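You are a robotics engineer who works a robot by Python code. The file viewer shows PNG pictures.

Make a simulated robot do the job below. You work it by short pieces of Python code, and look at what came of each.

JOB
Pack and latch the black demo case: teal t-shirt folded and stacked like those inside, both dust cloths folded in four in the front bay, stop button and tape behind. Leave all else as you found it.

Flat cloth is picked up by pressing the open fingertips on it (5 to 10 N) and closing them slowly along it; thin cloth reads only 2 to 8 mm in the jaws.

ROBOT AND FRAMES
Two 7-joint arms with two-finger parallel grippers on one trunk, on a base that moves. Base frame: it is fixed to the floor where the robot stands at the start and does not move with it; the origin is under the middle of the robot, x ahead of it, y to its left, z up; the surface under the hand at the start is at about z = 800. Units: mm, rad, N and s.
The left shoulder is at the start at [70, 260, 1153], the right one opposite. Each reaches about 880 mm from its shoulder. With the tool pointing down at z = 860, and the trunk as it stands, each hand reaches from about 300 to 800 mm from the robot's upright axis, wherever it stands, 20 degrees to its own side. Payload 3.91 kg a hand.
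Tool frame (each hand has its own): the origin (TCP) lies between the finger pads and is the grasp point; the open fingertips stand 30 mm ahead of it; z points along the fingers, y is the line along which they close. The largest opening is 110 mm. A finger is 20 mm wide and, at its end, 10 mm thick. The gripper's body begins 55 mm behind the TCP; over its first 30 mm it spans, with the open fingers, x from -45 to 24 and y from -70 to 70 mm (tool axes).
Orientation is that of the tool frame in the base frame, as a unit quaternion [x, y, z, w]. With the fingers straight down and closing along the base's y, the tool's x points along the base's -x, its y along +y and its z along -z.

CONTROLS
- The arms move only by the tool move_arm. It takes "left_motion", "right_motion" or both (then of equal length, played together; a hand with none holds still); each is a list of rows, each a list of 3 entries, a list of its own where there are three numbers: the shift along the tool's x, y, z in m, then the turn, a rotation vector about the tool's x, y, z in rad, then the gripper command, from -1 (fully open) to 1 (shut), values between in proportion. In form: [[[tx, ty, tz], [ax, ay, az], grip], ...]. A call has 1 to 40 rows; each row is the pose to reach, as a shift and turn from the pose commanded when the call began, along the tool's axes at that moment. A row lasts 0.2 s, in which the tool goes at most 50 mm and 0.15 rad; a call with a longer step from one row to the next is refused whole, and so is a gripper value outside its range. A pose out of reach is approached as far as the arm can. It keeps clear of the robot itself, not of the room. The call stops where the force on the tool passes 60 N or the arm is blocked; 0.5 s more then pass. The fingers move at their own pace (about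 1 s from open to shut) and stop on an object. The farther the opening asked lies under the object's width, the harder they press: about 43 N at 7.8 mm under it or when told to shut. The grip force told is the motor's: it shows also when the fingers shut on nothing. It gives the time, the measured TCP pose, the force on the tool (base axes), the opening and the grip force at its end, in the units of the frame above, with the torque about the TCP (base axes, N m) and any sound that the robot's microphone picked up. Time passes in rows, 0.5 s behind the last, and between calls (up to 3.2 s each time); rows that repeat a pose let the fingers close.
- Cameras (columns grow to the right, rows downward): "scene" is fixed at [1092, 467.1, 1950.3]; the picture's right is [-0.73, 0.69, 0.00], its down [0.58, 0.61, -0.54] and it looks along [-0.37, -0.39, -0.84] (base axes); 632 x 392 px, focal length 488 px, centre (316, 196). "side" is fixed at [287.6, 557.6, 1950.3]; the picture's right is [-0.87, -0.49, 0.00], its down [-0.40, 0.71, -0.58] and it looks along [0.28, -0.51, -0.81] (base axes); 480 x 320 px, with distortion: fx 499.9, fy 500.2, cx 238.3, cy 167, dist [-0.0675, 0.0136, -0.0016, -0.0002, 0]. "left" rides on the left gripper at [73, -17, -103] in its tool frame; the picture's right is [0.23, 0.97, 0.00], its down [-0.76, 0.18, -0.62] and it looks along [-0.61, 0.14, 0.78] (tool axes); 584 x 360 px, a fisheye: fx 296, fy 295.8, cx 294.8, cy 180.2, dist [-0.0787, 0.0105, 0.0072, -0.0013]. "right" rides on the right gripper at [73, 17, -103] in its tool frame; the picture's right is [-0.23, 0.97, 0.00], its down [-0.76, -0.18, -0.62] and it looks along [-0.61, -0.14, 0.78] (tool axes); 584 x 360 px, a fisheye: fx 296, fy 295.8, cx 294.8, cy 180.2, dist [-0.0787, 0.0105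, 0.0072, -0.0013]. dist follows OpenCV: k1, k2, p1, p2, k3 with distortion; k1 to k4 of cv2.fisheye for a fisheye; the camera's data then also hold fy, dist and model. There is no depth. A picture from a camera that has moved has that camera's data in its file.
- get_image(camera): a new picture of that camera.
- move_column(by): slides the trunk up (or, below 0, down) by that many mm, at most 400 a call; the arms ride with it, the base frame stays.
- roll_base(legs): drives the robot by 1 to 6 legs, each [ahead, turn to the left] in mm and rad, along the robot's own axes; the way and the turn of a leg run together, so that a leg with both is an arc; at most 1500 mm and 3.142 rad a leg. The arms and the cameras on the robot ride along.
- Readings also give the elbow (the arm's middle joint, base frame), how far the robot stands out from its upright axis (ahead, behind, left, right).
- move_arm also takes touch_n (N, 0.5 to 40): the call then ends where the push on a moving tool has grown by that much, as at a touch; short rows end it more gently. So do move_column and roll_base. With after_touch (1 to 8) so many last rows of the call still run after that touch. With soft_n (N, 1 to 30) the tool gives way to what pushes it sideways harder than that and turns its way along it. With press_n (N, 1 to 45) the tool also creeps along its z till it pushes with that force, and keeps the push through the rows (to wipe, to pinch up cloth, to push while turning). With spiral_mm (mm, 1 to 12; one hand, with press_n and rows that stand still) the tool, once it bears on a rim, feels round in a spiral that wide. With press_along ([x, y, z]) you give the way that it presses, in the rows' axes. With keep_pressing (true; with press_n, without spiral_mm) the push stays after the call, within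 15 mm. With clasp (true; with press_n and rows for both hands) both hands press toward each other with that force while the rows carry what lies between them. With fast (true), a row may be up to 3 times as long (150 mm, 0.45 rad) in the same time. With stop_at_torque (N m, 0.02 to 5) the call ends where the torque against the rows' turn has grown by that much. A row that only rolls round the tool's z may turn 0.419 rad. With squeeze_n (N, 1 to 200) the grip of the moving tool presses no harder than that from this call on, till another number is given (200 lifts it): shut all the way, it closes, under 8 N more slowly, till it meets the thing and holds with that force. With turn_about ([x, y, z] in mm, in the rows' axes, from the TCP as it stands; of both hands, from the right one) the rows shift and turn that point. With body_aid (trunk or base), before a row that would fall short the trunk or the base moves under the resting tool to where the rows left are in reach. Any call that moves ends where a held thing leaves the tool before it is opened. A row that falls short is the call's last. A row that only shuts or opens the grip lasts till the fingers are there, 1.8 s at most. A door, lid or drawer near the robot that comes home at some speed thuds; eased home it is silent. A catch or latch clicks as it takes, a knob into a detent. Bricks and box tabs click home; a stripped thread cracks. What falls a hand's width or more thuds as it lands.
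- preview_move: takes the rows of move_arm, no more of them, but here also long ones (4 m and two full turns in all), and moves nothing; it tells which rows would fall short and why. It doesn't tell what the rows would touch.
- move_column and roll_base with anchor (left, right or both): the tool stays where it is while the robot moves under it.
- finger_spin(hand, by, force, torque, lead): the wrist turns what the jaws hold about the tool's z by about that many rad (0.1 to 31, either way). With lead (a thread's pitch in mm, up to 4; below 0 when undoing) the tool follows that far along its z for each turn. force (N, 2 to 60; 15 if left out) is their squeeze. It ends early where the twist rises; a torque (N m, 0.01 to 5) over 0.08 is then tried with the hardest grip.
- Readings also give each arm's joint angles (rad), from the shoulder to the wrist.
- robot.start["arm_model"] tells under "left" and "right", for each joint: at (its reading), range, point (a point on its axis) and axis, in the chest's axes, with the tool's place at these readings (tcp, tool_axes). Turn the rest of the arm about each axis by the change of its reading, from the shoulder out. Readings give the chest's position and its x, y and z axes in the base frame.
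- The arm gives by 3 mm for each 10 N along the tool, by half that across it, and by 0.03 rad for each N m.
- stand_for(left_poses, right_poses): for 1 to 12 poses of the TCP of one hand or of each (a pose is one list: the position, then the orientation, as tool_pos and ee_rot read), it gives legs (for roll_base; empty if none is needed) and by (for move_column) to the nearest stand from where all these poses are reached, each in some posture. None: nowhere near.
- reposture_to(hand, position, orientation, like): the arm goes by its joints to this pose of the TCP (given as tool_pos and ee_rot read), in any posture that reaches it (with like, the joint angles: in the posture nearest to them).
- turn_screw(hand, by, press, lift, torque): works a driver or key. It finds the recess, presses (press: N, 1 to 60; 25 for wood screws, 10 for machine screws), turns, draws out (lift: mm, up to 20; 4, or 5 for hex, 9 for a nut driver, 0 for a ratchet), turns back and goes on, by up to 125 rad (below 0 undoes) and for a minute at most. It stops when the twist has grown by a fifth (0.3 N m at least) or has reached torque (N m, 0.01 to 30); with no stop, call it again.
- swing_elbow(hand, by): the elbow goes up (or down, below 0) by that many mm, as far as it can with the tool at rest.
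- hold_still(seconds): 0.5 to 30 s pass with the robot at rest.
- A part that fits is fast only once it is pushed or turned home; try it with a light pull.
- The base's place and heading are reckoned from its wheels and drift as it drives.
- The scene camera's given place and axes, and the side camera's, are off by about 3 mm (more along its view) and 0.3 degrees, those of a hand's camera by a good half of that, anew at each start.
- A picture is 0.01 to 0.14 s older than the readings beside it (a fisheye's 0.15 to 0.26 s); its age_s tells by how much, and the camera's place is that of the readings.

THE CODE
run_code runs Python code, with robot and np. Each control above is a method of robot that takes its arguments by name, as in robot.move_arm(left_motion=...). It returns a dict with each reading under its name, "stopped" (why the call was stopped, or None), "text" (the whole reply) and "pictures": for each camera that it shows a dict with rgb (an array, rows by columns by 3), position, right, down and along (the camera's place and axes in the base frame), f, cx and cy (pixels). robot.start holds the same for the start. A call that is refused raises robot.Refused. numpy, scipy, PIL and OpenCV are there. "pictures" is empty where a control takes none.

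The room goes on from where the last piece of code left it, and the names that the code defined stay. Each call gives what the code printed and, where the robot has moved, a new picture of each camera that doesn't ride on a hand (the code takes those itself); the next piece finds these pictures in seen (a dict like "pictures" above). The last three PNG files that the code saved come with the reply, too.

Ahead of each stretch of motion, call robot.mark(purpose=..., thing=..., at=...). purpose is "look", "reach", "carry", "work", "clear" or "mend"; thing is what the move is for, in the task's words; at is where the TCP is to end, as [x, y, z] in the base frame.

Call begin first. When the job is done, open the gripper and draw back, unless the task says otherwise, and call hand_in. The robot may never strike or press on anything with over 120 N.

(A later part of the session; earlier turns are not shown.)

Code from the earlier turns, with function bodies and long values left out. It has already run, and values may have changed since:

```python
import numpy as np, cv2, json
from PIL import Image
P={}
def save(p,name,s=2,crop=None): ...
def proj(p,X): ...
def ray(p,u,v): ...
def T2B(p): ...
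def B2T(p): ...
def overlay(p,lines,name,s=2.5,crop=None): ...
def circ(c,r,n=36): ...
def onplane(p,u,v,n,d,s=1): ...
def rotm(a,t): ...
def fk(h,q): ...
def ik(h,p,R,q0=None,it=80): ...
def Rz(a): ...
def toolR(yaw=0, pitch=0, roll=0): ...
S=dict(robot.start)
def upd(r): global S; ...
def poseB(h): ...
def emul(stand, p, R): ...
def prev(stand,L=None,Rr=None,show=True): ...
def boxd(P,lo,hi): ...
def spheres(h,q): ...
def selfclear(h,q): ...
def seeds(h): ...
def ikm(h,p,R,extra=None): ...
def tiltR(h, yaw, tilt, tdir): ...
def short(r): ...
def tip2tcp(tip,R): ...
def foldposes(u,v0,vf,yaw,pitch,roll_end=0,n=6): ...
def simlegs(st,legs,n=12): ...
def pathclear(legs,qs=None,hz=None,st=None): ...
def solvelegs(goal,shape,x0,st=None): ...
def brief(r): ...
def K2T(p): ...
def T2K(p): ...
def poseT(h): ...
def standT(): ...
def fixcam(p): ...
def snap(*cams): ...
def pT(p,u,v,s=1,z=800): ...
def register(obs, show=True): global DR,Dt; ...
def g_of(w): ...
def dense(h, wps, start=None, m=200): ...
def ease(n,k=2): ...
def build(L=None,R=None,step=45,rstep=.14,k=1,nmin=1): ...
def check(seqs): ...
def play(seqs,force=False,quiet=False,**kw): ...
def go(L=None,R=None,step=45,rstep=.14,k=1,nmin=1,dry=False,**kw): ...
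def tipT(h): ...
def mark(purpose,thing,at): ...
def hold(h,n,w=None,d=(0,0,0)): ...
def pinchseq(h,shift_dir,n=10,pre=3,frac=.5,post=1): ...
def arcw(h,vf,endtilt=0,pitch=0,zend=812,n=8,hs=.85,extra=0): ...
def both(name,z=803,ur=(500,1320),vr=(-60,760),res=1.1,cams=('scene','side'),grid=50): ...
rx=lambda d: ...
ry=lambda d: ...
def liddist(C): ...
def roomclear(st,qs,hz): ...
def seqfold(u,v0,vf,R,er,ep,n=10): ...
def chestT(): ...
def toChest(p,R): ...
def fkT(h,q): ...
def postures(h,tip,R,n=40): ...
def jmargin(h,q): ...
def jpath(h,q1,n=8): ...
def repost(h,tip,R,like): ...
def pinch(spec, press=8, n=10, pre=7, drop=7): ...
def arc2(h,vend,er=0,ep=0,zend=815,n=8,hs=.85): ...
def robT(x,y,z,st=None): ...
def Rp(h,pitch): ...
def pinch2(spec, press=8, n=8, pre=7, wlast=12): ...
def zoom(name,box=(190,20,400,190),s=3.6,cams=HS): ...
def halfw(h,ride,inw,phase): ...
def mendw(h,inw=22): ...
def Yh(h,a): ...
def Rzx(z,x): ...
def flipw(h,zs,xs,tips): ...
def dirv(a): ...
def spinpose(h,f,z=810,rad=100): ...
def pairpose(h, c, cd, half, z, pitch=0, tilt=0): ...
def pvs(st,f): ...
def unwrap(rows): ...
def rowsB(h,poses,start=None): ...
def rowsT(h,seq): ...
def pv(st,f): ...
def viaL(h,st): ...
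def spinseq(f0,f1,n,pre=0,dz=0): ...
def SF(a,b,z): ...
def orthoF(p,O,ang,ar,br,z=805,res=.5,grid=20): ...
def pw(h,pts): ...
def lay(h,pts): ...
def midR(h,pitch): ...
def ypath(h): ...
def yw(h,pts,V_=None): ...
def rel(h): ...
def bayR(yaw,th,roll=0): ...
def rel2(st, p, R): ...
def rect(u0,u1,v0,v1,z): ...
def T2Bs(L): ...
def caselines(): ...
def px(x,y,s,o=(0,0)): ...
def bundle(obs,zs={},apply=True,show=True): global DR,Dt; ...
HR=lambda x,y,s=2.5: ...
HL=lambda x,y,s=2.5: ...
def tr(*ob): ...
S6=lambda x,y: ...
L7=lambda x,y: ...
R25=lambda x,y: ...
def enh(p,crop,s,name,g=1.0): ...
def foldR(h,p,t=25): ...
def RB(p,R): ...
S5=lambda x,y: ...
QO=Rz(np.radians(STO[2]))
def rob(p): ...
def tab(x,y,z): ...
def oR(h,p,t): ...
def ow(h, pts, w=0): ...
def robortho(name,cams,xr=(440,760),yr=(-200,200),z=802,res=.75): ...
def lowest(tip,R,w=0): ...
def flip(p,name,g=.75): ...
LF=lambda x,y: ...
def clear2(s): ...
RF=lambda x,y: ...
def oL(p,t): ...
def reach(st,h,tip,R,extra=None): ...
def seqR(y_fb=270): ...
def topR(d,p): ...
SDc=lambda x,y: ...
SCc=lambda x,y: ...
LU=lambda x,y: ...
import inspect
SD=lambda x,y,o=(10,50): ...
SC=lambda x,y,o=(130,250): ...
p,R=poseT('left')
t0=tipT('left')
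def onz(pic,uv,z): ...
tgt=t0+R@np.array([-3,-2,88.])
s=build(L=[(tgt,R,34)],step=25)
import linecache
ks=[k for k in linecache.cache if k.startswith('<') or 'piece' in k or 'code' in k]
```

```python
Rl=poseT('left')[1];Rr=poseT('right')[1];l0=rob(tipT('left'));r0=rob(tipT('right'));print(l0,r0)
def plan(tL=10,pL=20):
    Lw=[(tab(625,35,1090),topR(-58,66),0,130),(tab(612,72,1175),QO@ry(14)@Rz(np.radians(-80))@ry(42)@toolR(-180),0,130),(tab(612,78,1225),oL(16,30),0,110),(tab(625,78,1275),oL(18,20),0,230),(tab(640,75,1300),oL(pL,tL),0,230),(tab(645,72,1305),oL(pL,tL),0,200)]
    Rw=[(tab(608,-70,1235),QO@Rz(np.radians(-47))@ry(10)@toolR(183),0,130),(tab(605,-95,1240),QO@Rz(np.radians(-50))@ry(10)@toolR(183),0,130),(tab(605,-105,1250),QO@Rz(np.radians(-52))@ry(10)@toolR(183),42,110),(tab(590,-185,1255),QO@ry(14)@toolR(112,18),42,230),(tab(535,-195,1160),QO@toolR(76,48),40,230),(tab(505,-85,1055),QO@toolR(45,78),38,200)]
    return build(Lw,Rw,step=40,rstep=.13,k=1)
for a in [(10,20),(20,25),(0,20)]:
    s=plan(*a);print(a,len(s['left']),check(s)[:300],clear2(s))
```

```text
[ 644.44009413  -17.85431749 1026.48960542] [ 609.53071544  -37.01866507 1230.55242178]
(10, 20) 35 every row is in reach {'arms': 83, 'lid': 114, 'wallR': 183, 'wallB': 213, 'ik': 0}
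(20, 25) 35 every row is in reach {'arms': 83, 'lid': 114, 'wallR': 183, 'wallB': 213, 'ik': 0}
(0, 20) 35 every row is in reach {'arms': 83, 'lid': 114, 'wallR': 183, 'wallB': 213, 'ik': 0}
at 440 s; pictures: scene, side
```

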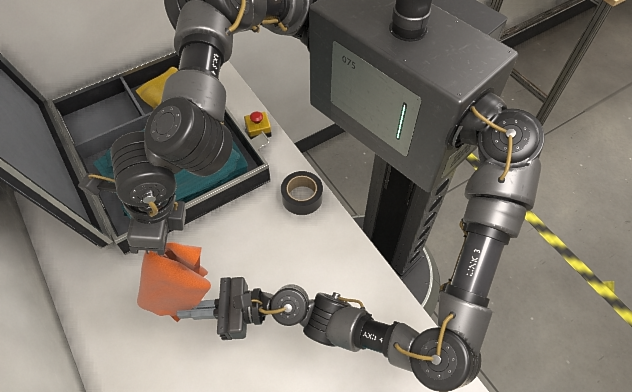

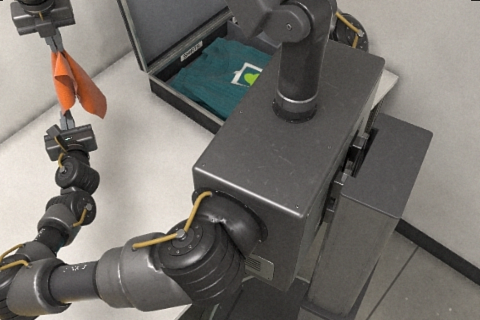

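```python
s=plan(10,20)
mark('mend','orange dust cloth: hang it from one corner',tab(645,72,1335))
r=play(s)
snap('scene','side','left','right')
flip(P['right'],'a.png',.6)
def two(name,s1=(0,40,130,200),s2=(130,232,260,392),k=6,g=.75):
    A=[cv2.resize((255*(np.asarray(P[c]['rgb'])[cr[1]:cr[3],cr[0]:cr[2]]/255.)**g).astype(np.uint8),((cr[2]-cr[0])*k,(cr[3]-cr[1])*k),interpolation=cv2.INTER_CUBIC) for c,cr in (('side',s1),('scene',s2))]
    Image.fromarray(np.hstack(A)).save(name)
two('b.png')
save(P['left'],'c.png',2.5)
```

```text
t=447.3 stopped=None
 left: T[1008.1  323.5 1333.1] tip[1019.2  320.5 1305.4] z[ 0.37 -0.1  -0.92] y[-0.92 -0.19 -0.35] F[-0.2 -0.1 -0.5] w=1.9 g=43.1 q=[ 2.34  0.12 -2.05  1.26 -1.1   0.59 -1.93] elb[ 696.  460. 1542.]
 right: T[ 899.   113.  1061.4] tip[ 915.1  137.5 1055.1] z[ 0.54  0.82 -0.21] y[-0.84  0.55  0.  ] F[ 0.4  1.1 -1.9] w=39.4 g=0.0 q=[ 1.    0.89 -1.7   2.31  0.4  -0.6   0.93] elb[ 765. -353. 1144.]
 stand [ 402.5  119.2   11.7 1289. ]
 left joints allow a turn about the tool's z of: [1.396, -5.061]
 right joints allow a turn about the tool's z of: [2.094, -3.84]
at 450 s; pictures: scene, side, a.png, b.png, c.png
```

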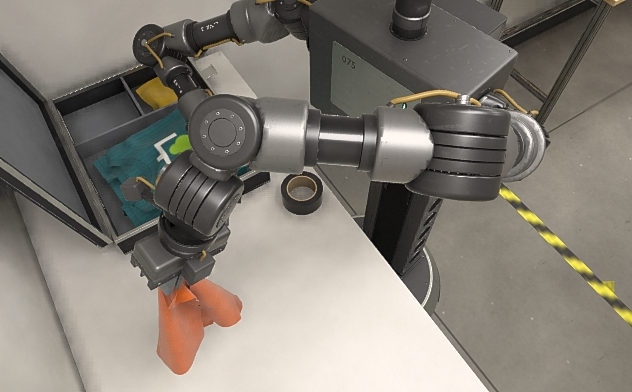

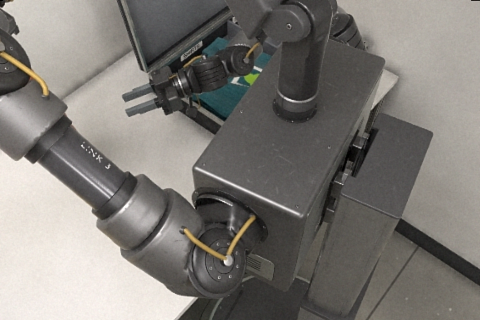

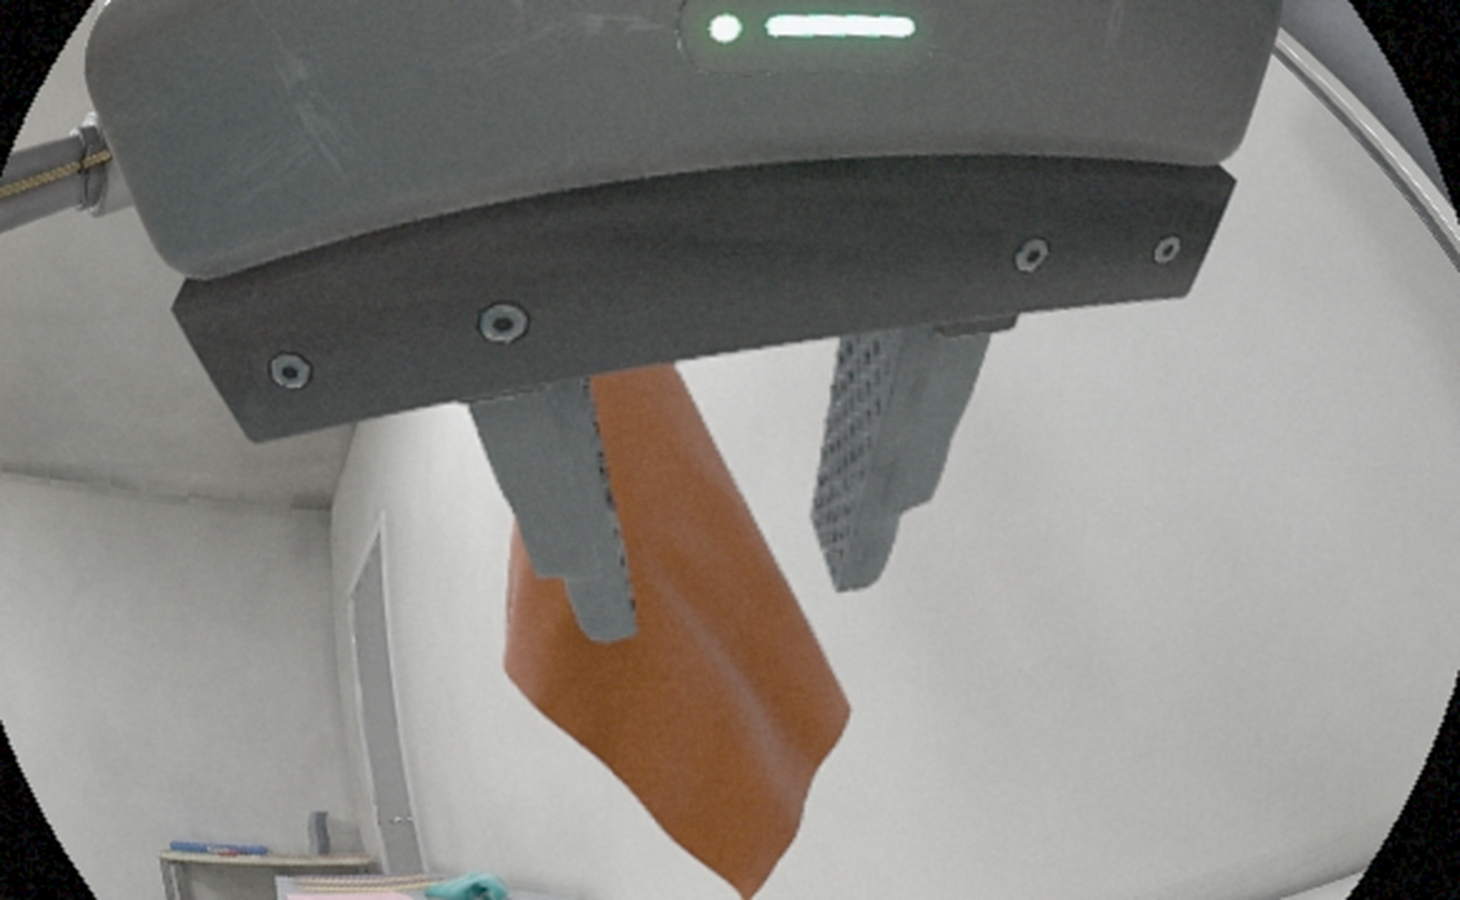

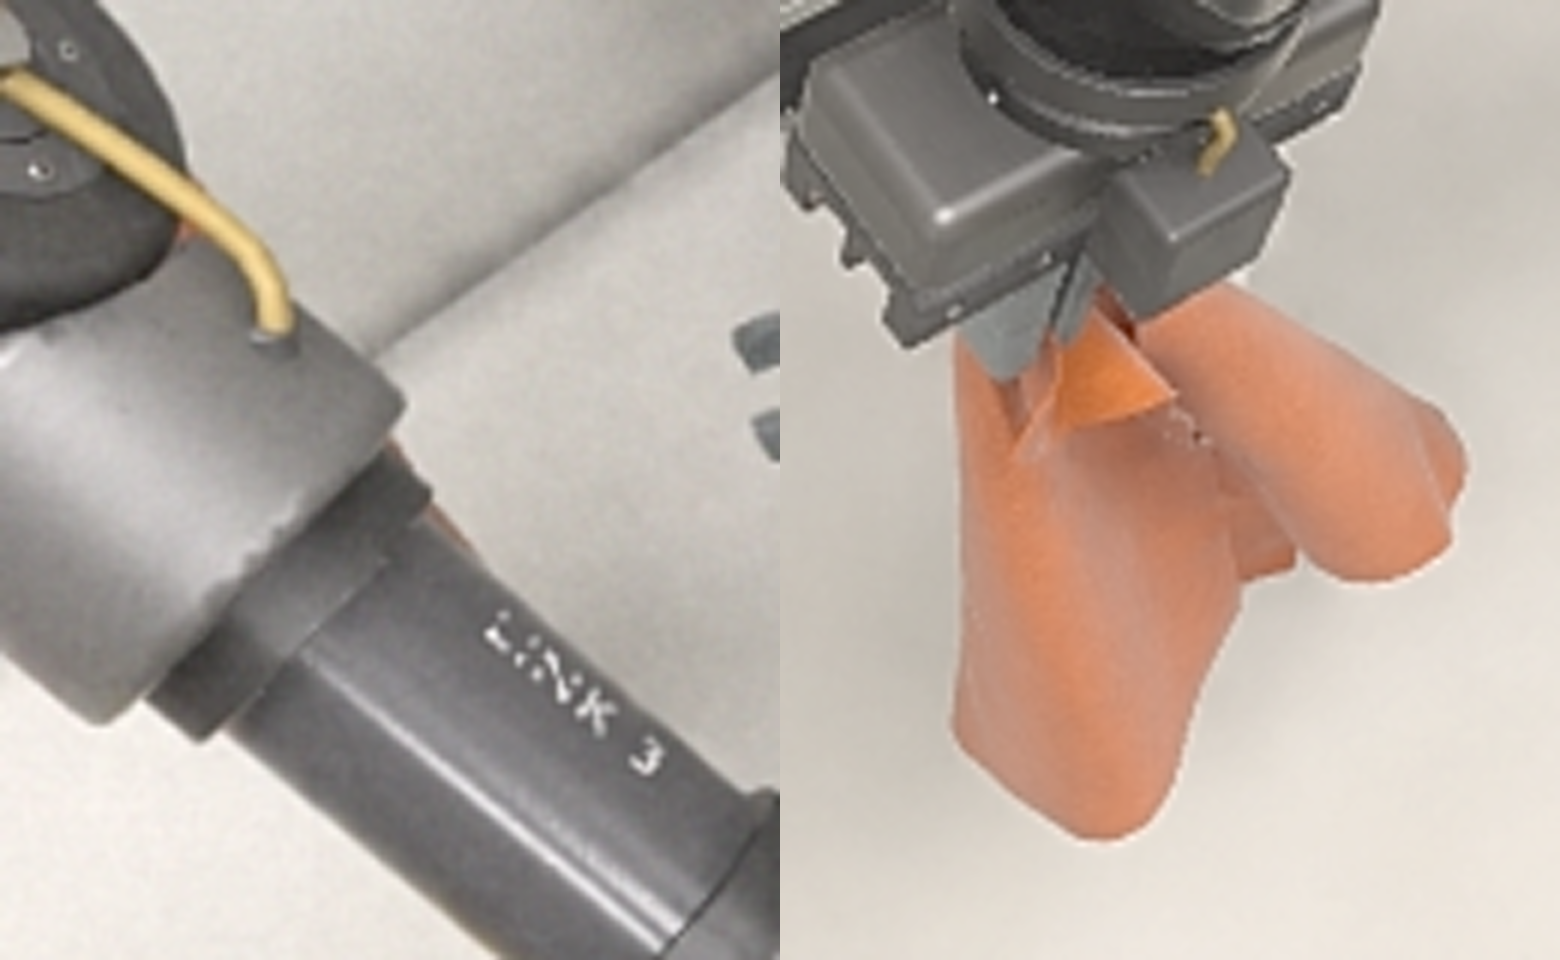

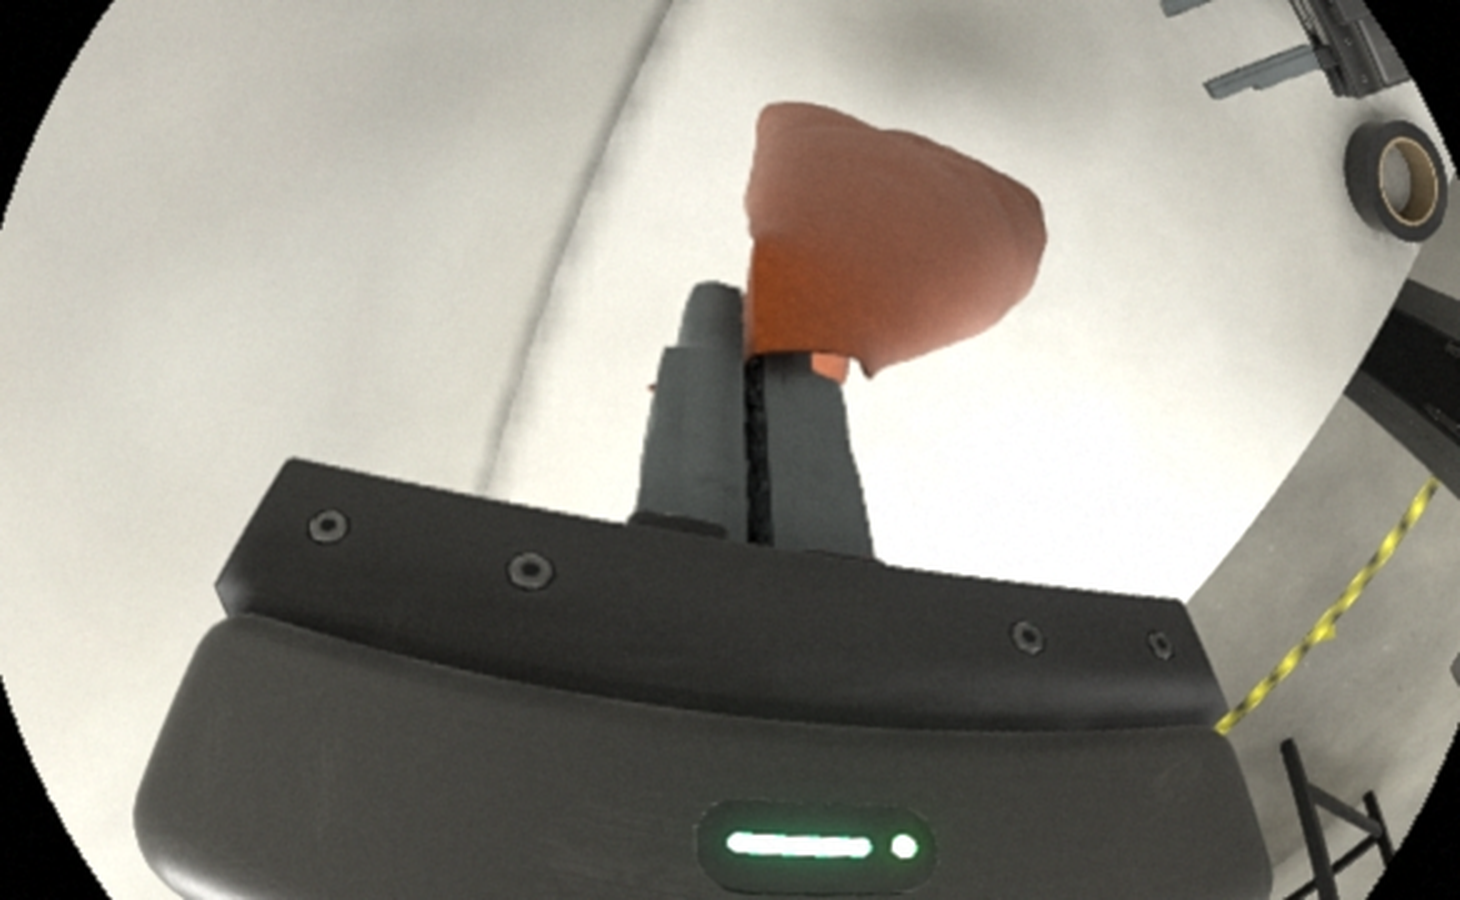

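```python
def avg(c,n=4):
    A=[]
    for i in range(n):
        snap(c);A.append(np.asarray(P[c]['rgb']).astype(float))
    p=dict(P[c]);p['rgb']=np.mean(A,0);P[c]=p;return p
avg('scene',6)
a=P['scene']['rgb'][270:385,145:260]
gch=a[...,1]
Image.fromarray(np.clip((gch-60)*2.2,0,255).astype(np.uint8)).resize((1035,1035),Image.BICUBIC).save('a.png')
enh(P['scene'],(145,270,260,385),9,'b.png',1.2)
g=tipT('left')
SC=lambda x,y:(P['scene'],px(x-780,y,6,(130,232)))
for nm,ob in {'rflute':[RF(505,665),SC(1450,545)],'rflute2':[RF(505,665),SC(1465,460)],'far':[RF(850,710),SC(955,735)],'bottom':[RF(748,897),SC(1293,565)]}.items():
    X,e=tr(*ob);print(nm,rob(X).round(),e,round(np.linalg.norm(X-g)))
print(rob(g))
```

```text
rflute [ 578.  110. 1083.] [0.1, 0.1] 235
rflute2 [ 560.   89. 1077.] [3.7, 3.7] 244
far [ 721.   28. 1031.] [3.2, 3.2] 288
bottom [610.  30. 958.] [5.6, 5.6] 351
[ 644.53694257   71.68814047 1305.37882918]
at 452 s; pictures: a.png, b.png
```

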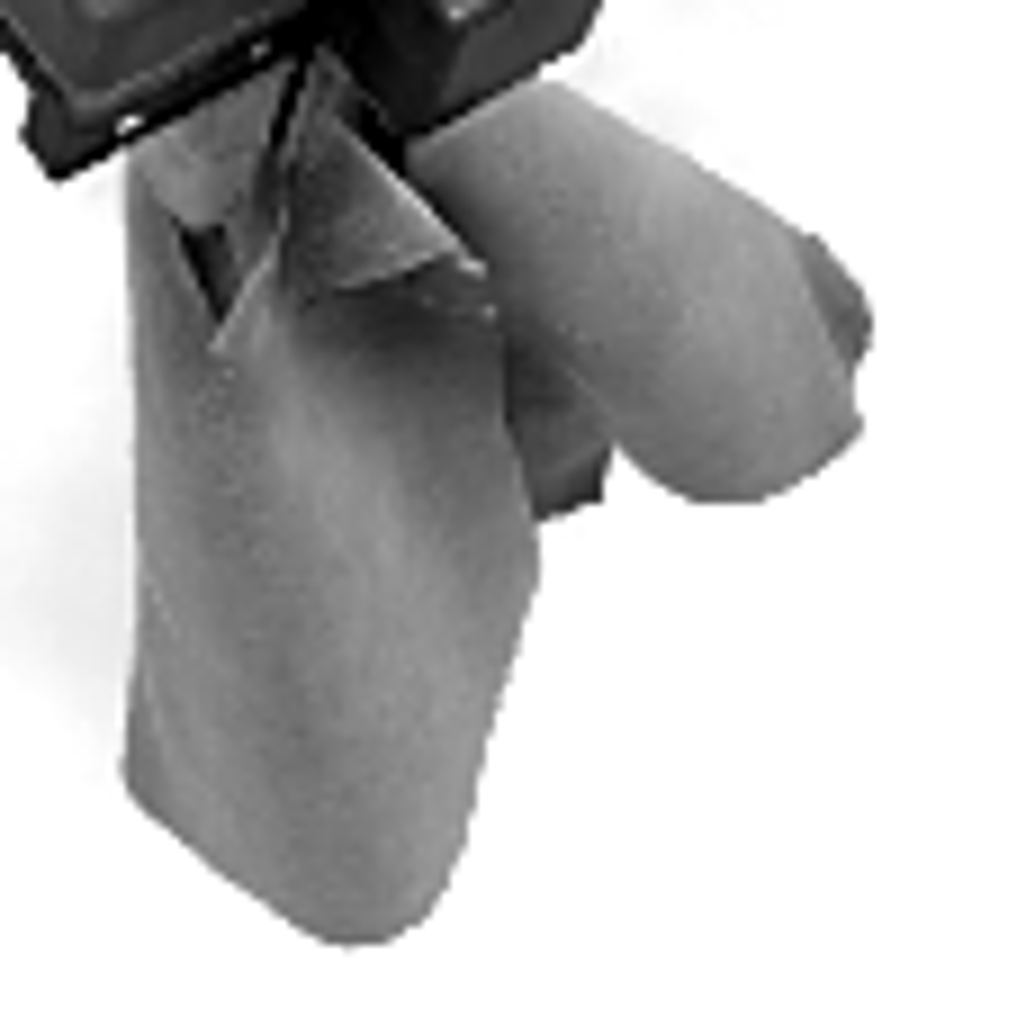

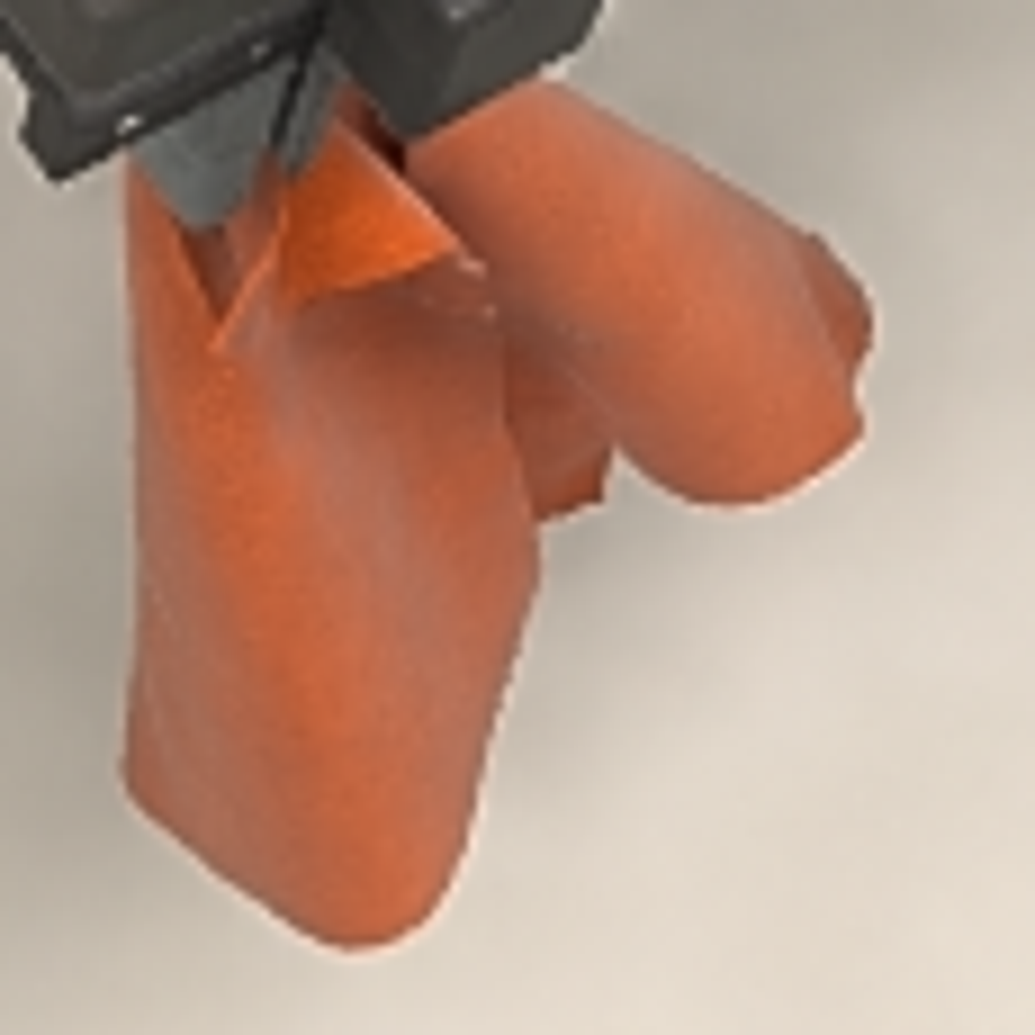

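```python
S9=lambda x,y:(P['scene'],px(x,y,9,(145,270)))
pl,Rl=poseT('left')
for nm,ob in {'t1':[LU(648,387),S9(215,350)],'t2':[LU(843,383),S9(460,250)],'t2b':[LU(868,378),S9(460,250)],'t3':[LU(868,378),S9(490,312)],'t4':[LU(868,378),S9(860,430)]}.items():
    X,e=tr(*ob);print(nm,rob(X).round(),e,'tool',(Rl.T@(X-g)).round(),round(np.linalg.norm(X-g)))
for d in [(0,0,0),(-10,-6,0),(-10,6,0),(-10,0,-20),(-40,0,0),(0,0,50)]:
    print(d,((proj(P['scene'],T2B(g+Rl@np.array(d,float)))-[145,270]+.5)*9).round())
avg('left',4)
enh(P['left'],(240,80,400,180),9,'a.png',.6)
```

```text
t1 [ 664.   96. 1295.] [1.5, 1.5] tool [-27. -15.  12.] 33
t2 [ 624.   93. 1258.] [1.0, 1.0] tool [-28.  36.  33.] 56
t2b [ 621.   91. 1252.] [1.8, 1.8] tool [-26.  41.  38.] 62
t3 [ 622.   96. 1236.] [2.3, 2.3] tool [-34.  45.  52.] 77
t4 [ 603.  126. 1165.] [19.7, 19.7] tool [-74.  88. 106.] 157
(0, 0, 0) [202. 137.]
(-10, -6, 0) [205. 205.]
(-10, 6, 0) [271. 167.]
(-10, 0, -20) [258. 125.]
(-40, 0, 0) [349. 334.]
(0, 0, 50) [157. 279.]
at 452 s; pictures: a.png
```

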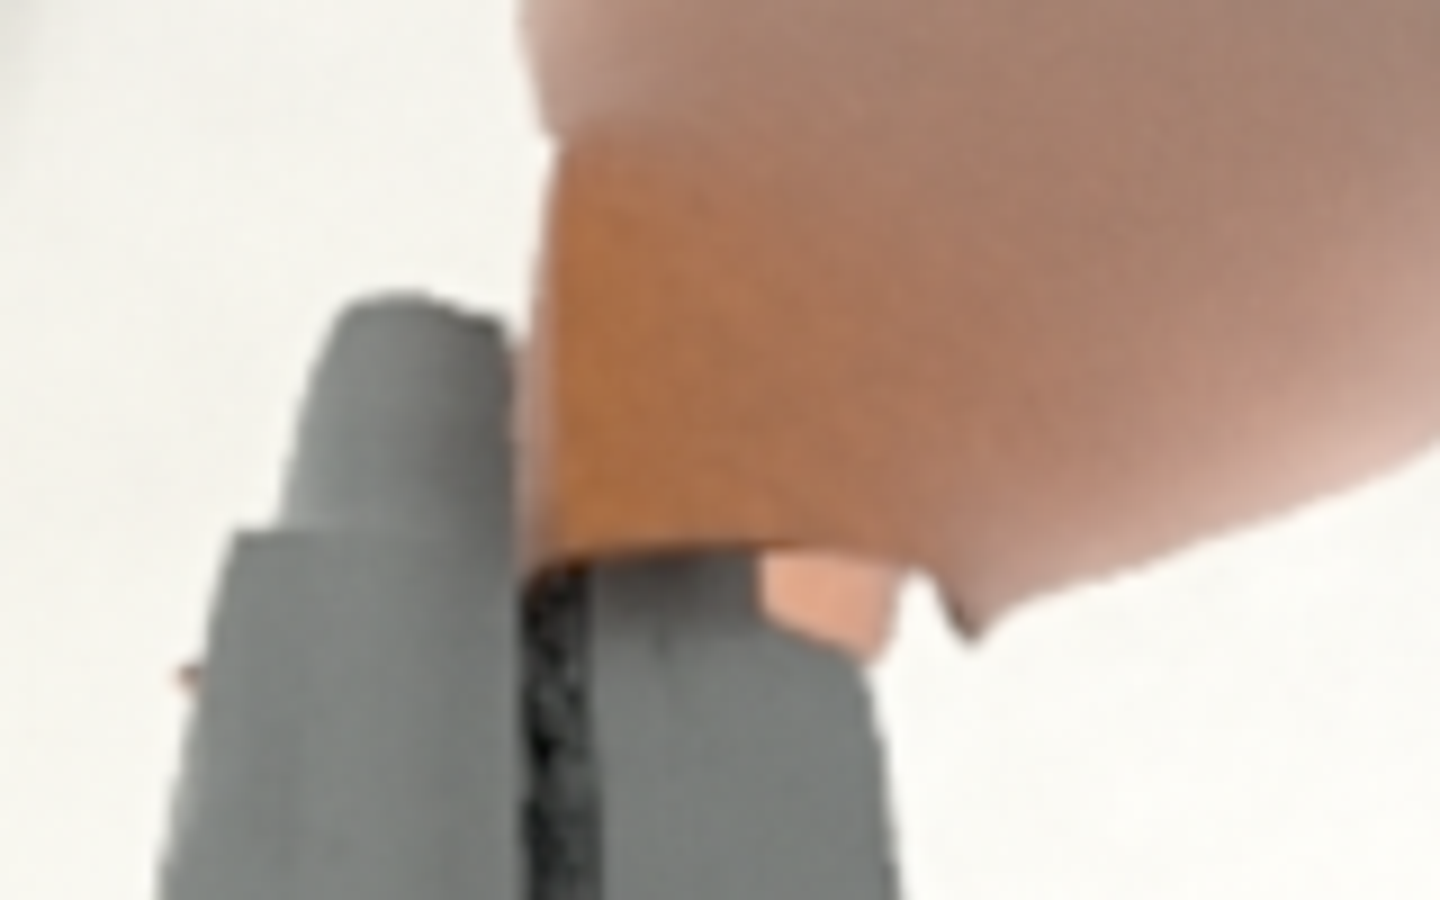

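```python
for yaw,pp,rr in [(-145,15,0),(-145,10,15),(-145,0,20),(-160,10,20)]:
    R1=QO@ry(pp)@rx(-rr)@toolR(yaw)
    Lw=[(tab(640,66,1305),QO@ry(16)@rx(-rr/2-5)@toolR(-207),0),(tab(635,60,1305),R1,0)]
    s=build(Lw,None,step=30,rstep=.12,k=2);print(yaw,pp,rr,len(s['left']),check(s)[:200],clear2(s),(QO.T@R1[:,0]).round(2))
    ql=np.array(S['left_joint angles'])
    for a in s['left']:ql,_=ik('left',*toChest(a[0],a[1]),ql)
    print(ql.round(2))
```

```text
-145 15 0 21 every row is in reach {'arms': 300, 'lid': 223, 'wallR': 235, 'wallB': 213, 'ik': 0} [0.79 0.57 0.21]
[ 2.29 -0.11 -2.07  0.92 -1.44  0.69 -0.01]
-145 10 15 21 every row is in reach {'arms': 304, 'lid': 223, 'wallR': 235, 'wallB': 214, 'ik': 0} [ 0.83  0.55 -0.  ]
[ 2.2   0.06 -1.86  0.92 -1.44  0.69 -0.06]
-145 0 20 22 every row is in reach {'arms': 307, 'lid': 223, 'wallR': 235, 'wallB': 205, 'ik': 0} [ 0.82  0.54 -0.2 ]
[ 2.2  -0.13 -2.35  0.59 -1.4   1.32 -0.25]
-160 10 20 19 every row is in reach {'arms': 305, 'lid': 223, 'wallR': 235, 'wallB': 213, 'ik': 0} [0.95 0.32 0.05]
[ 2.15  0.13 -1.73  0.97 -1.44  0.62 -0.31]
at 452 s; pictures: scene, side
```

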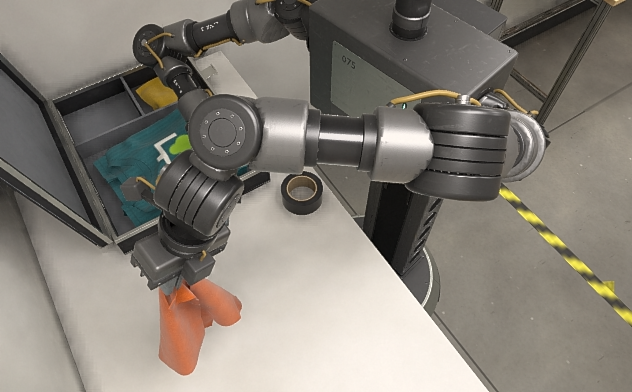

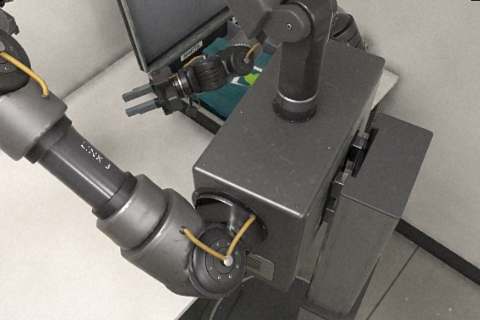

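```python
R1=QO@ry(10)@rx(-15)@toolR(-145)
Lw=[(tab(640,66,1305),QO@ry(16)@rx(-12)@toolR(-207),0),(tab(635,60,1305),R1,0)]
s=build(Lw,None,step=30,rstep=.15,k=2)
r=play(s)
snap('scene','side','left','right')
flip(P['right'],'a.png',.6)
two('b.png')
save(P['left'],'c.png',2.5)
```

```text
t=455.4 stopped=None
 left: T[1006.1  314.  1333.5] tip[1012.5  307.3 1305. ] z[ 0.21 -0.22 -0.95] y[ 0.68 -0.67  0.31] F[-0.  -0.4 -0.4] w=1.9 g=43.3 q=[ 2.28  0.06 -2.05  1.02 -1.22  0.83  0.09] elb[ 714.  440. 1524.]
 right: T[ 898.9  113.4 1061.6] tip[ 914.9  138.  1055.4] z[ 0.53  0.82 -0.21] y[-0.84  0.55  0.  ] F[ 0.1  1.4 -1.7] w=39.4 g=0.2 q=[ 1.    0.89 -1.7   2.31  0.39 -0.6   0.93] elb[ 765. -353. 1144.]
 stand [ 402.6  119.1   11.7 1287.9]
 left joints allow a turn about the tool's z of: [3.665, -2.967]
at 458 s; pictures: scene, side, a.png, b.png, c.png
```

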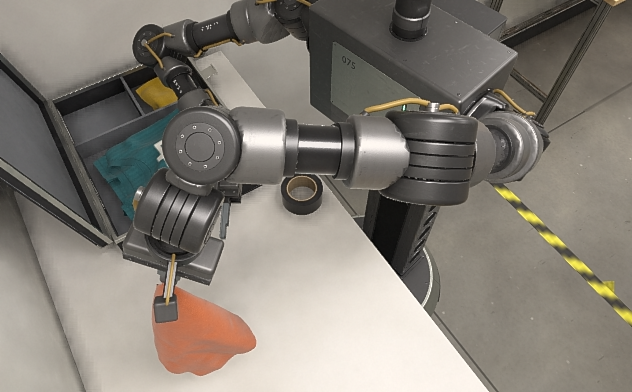

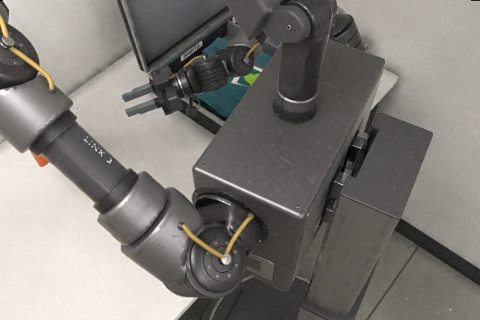

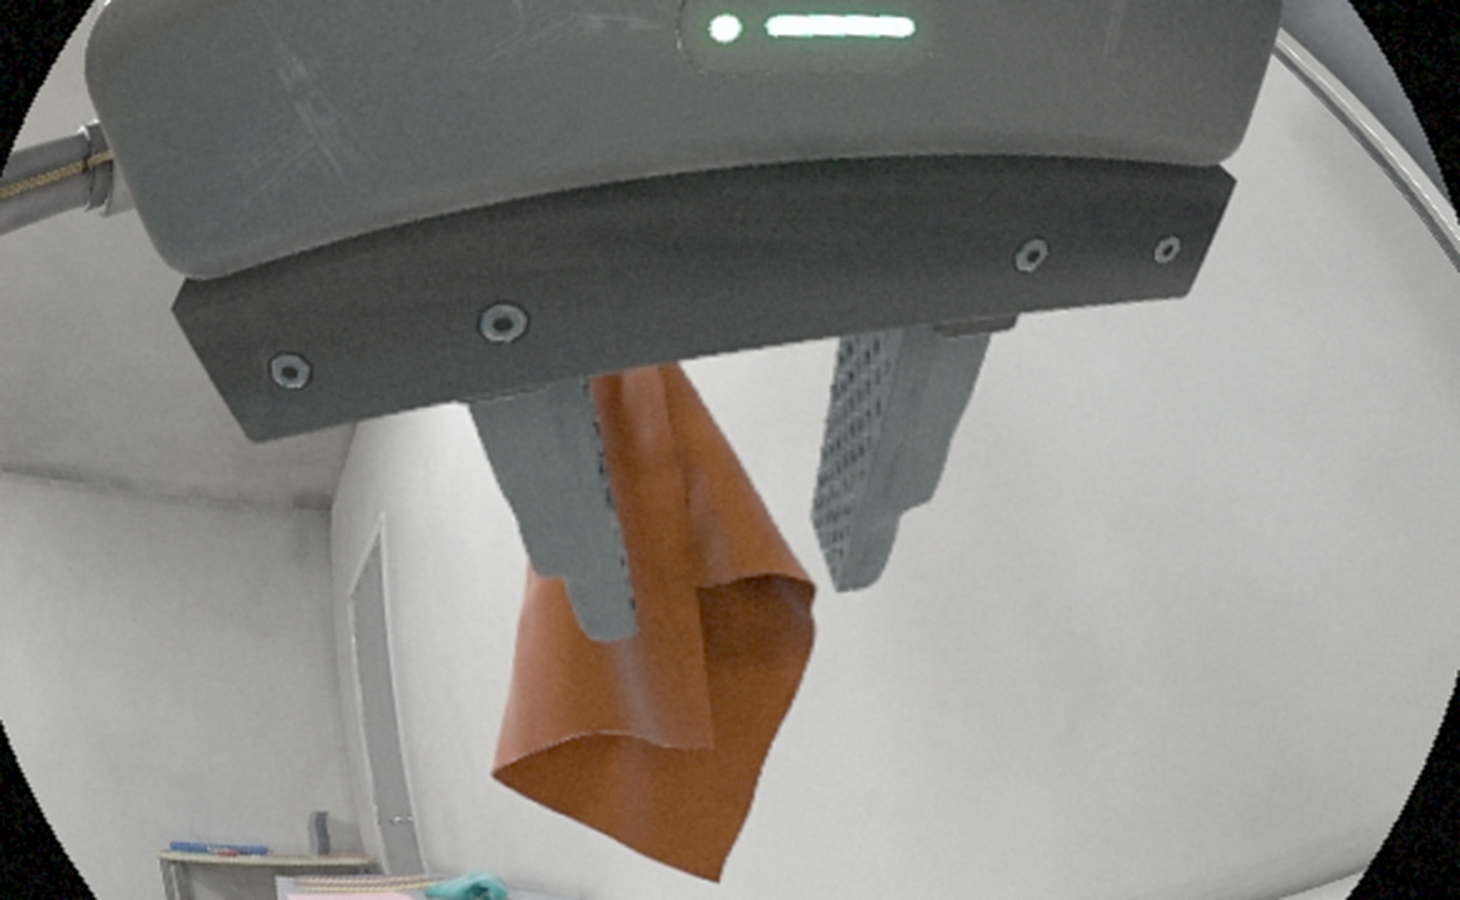

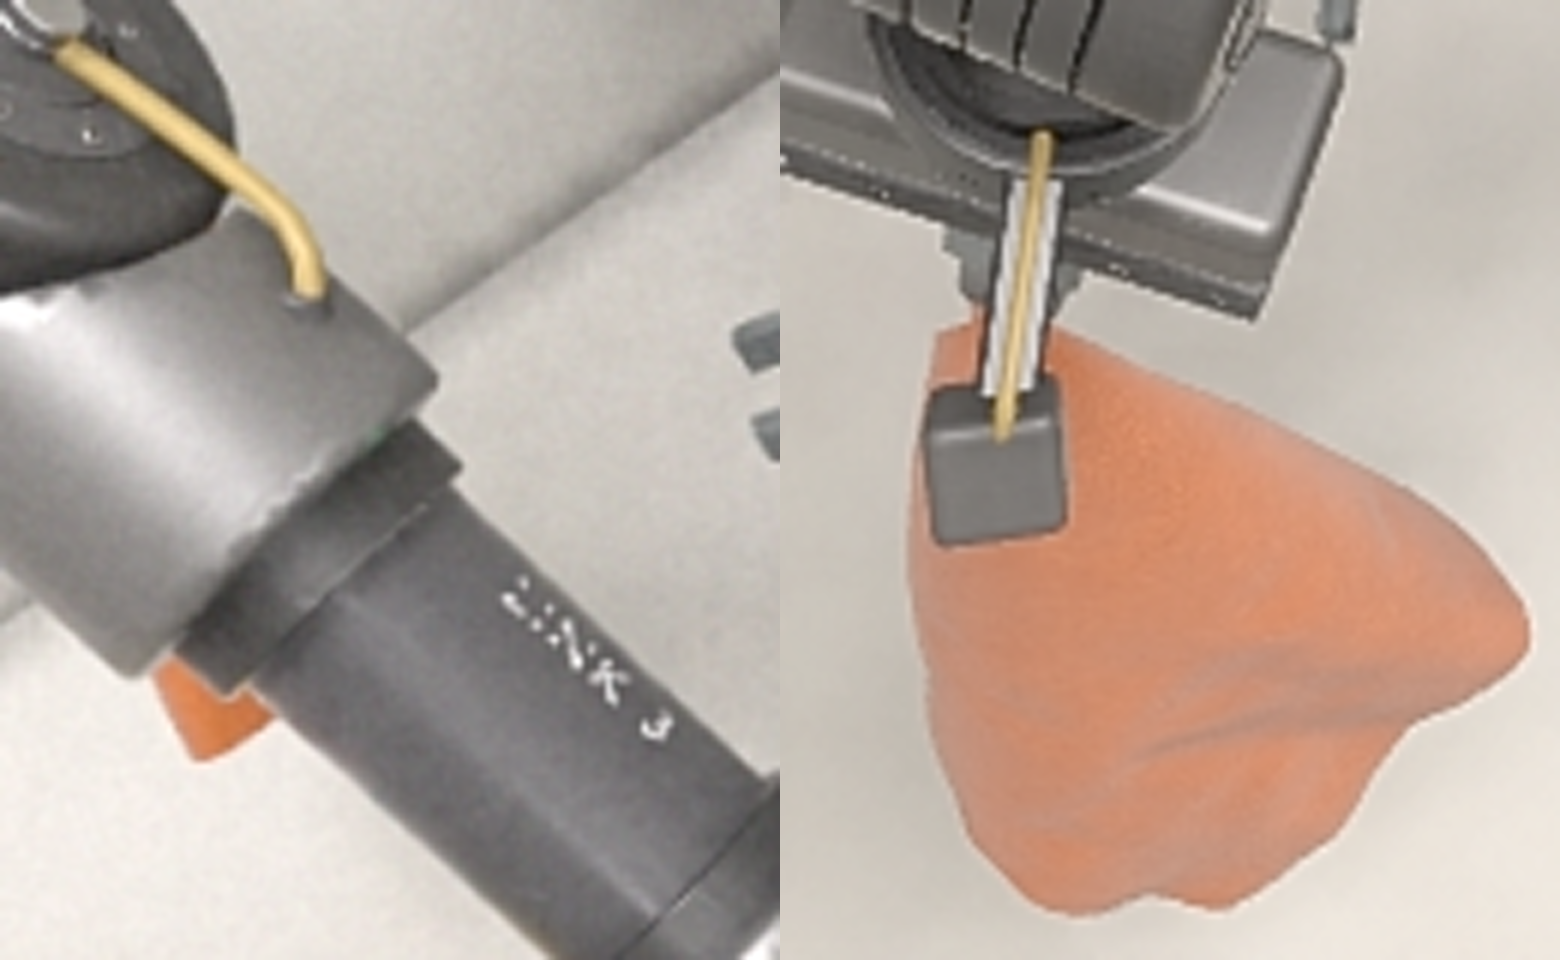

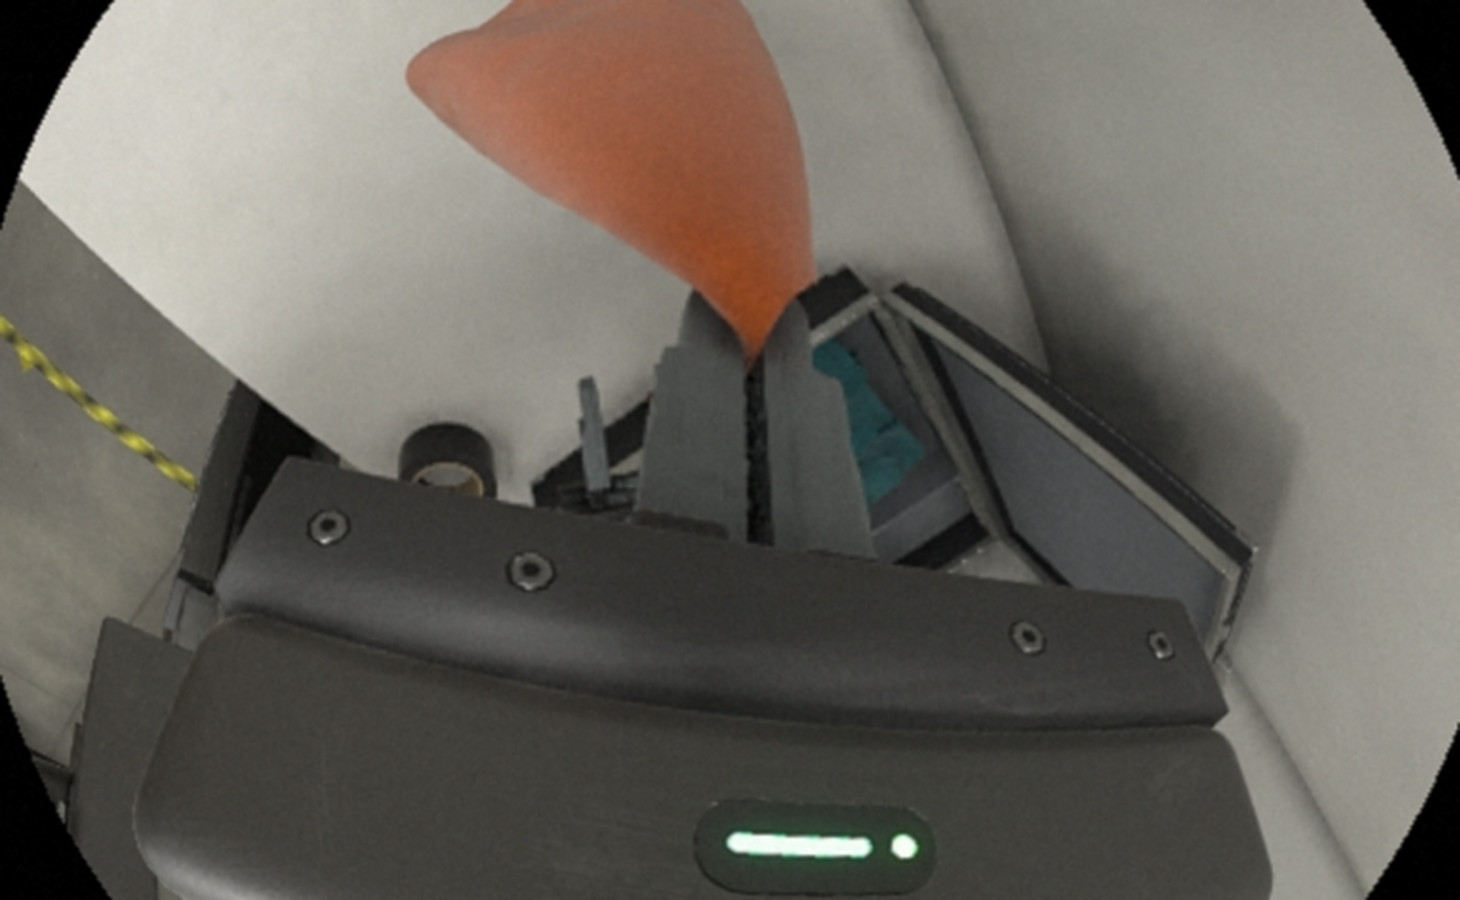

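```python
PRa=P['right'];PLa=poseT('left');g=tipT('left')
def rayT(pic,uv):
    o=B2T(pic['position']);d=B2T(pic['position']+ray(pic,*uv)*100)-o;return o,d/np.linalg.norm(d)
for nm,uv in {'D':(720,882),'FC':(712,748),'NC':(697,588),'lfl':(493,775),'rfl':(814,590)}.items():
    o,d=rayT(*RF(*uv));k=((g-o)[:2]@d[:2])/(d[:2]@d[:2])
    print(nm,[(rob(o+d*(k+e)).round().tolist(),round(np.linalg.norm(o+d*(k+e)-g))) for e in(-40,0,40)])
print(tr(RF(493,775),SC(1530,630)),tr(RF(720,882),SC(1050,900)),tr(RF(720,882),SC(1230,905)))
print(rob(B2T(P['right']['position'])))
for a in (-70,-85):
    R2=Rz(np.radians(a))@R1
    Lw=[(tab(630,50,1345),R2,0)];Rw=[(tab(530,-60,1020),QO@toolR(45,82),36)]
    s=build(Lw,Rw,step=30,rstep=.13,k=2);print(check(s),clear2(s))
```

```text
D [([607.0, 33.0, 969.0], 338), ([635.0, 60.0, 963.0], 342), ([663.0, 88.0, 957.0], 350)]
FC [([613.0, 25.0, 1026.0], 282), ([643.0, 52.0, 1028.0], 277), ([672.0, 79.0, 1030.0], 278)]
NC [([620.0, 19.0, 1094.0], 215), ([649.0, 44.0, 1105.0], 201), ([678.0, 70.0, 1115.0], 194)]
lfl [([538.0, 71.0, 1028.0], 294), ([558.0, 106.0, 1031.0], 289), ([579.0, 140.0, 1033.0], 289)]
rfl [([641.0, -23.0, 1079.0], 241), ([674.0, -2.0, 1088.0], 229), ([707.0, 18.0, 1097.0], 224)]
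(array([ 936.2,  363.8, 1032.2]), [0.9, 0.9]) (array([1077.9,  352. ,  960.9]), [30.8, 30.8]) (array([1054.4,  365.9,  953.4]), [2.5, 2.5])
[ 391.33574744 -176.92318326 1011.9       ]
left hand would fall short: row 9, 10, 11, 12 (row 9: joint 3 at its end (1 is at the shoulder); short by 5.0 mm and 0.122 rad; another posture of the arm reaches the last pose; with body_aid the robot looks for a place from which the rows are in reach) {'arms': 306, 'lid': 214, 'wallR': 236, 'wallB': 160, 'ik': 32}
left hand would fall short: row 9, 10, 11, 12, 13, 14 (row 9: joint 3 at its end (1 is at the shoulder); short by 5.0 mm and 0.122 rad; the last pose is in reach with the trunk moved by 50.0 mm; with body_aid the robot looks for a place from which the rows are in reach) {'arms': 306, 'lid': 214, 'wallR': 236, 'wallB': 158, 'ik': 32}
at 462 s; pictures: scene, side
```

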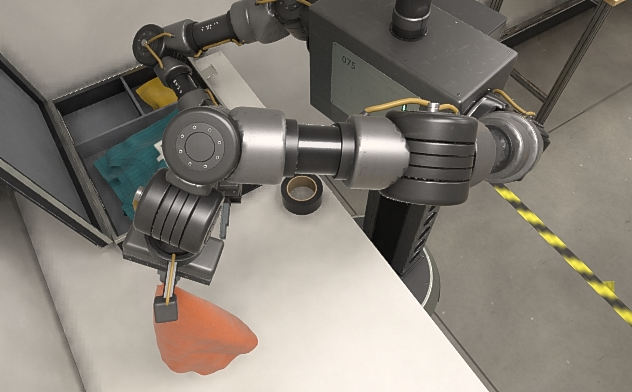

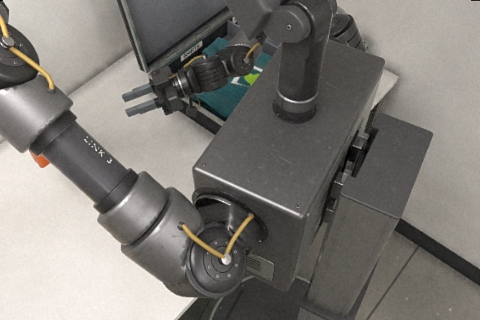

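```python
for pp,rr,z in [(10,15,1335),(14,14,1340),(8,18,1345)]:
    R2=QO@ry(pp)@rx(-rr)@toolR(-217)
    Lw=[(tab(585,65,z),R2,0)];Rw=[(tab(580,-85,1015),QO@toolR(60,84),36)]
    s=build(Lw,Rw,step=30,rstep=.11,k=2);print(len(s['left']),check(s),clear2(s))
```

```text
14 every row is in reach {'arms': 305, 'lid': 134, 'wallR': 234, 'wallB': 233, 'ik': 0}
14 every row is in reach {'arms': 305, 'lid': 134, 'wallR': 234, 'wallB': 236, 'ik': 0}
14 every row is in reach {'arms': 305, 'lid': 134, 'wallR': 234, 'wallB': 233, 'ik': 0}
at 462 s; pictures: scene, side
```

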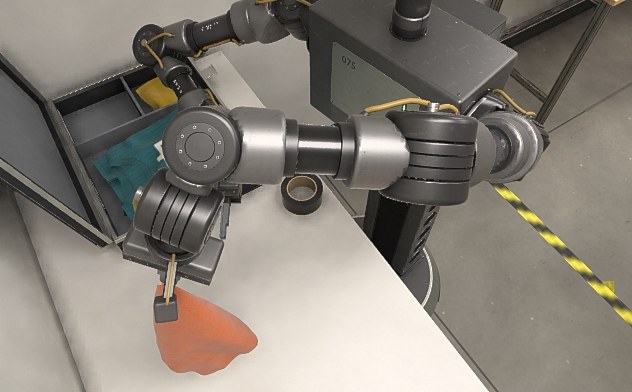

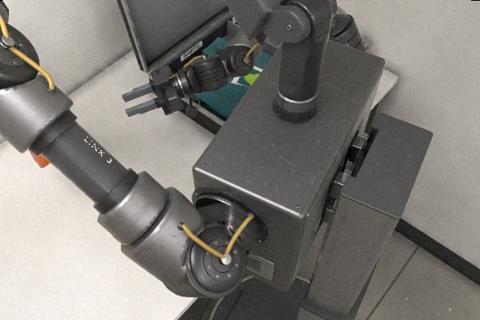

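```python
R2=QO@ry(8)@rx(-18)@toolR(-217)
Lw=[(tab(585,65,1345),R2,0)];Rw=[(tab(580,-85,1015),QO@toolR(60,84),36)]
mark('mend','orange dust cloth: take its bottom corner',tab(640,0,1015))
r=go(Lw,Rw,step=30,rstep=.11,k=2)
snap('scene','side','left','right')
flip(P['right'],'a.png',.6)
two('b.png')
```

```text
t=465.5 stopped=None
 left: T[ 956.1  309.2 1372.8] tip[ 961.9  301.1 1344.5] z[ 0.19 -0.27 -0.94] y[-0.46 -0.87  0.16] F[ 0.1 -0.5 -0.4] w=1.9 g=43.4 q=[ 2.47  0.16 -2.17  1.3  -0.92  0.95 -0.86] elb[ 661.  470. 1573.]
 right: T[ 978.2  125.6 1017.7] tip[ 987.5  154.  1014.6] z[ 0.31  0.94 -0.1 ] y[-0.95  0.31 -0.  ] F[ 0.5  1.2 -2. ] w=36.5 g=0.0 q=[ 1.07  0.82 -1.72  1.82  0.29  0.06  1.1 ] elb[ 786. -331. 1149.]
 stand [ 402.6  119.1   11.7 1288. ]
 left joints allow a turn about the tool's z of: [2.443, -4.189]
 right joints allow a turn about the tool's z of: [1.92, -4.363]
at 468 s; pictures: scene, side, a.png, b.png
```

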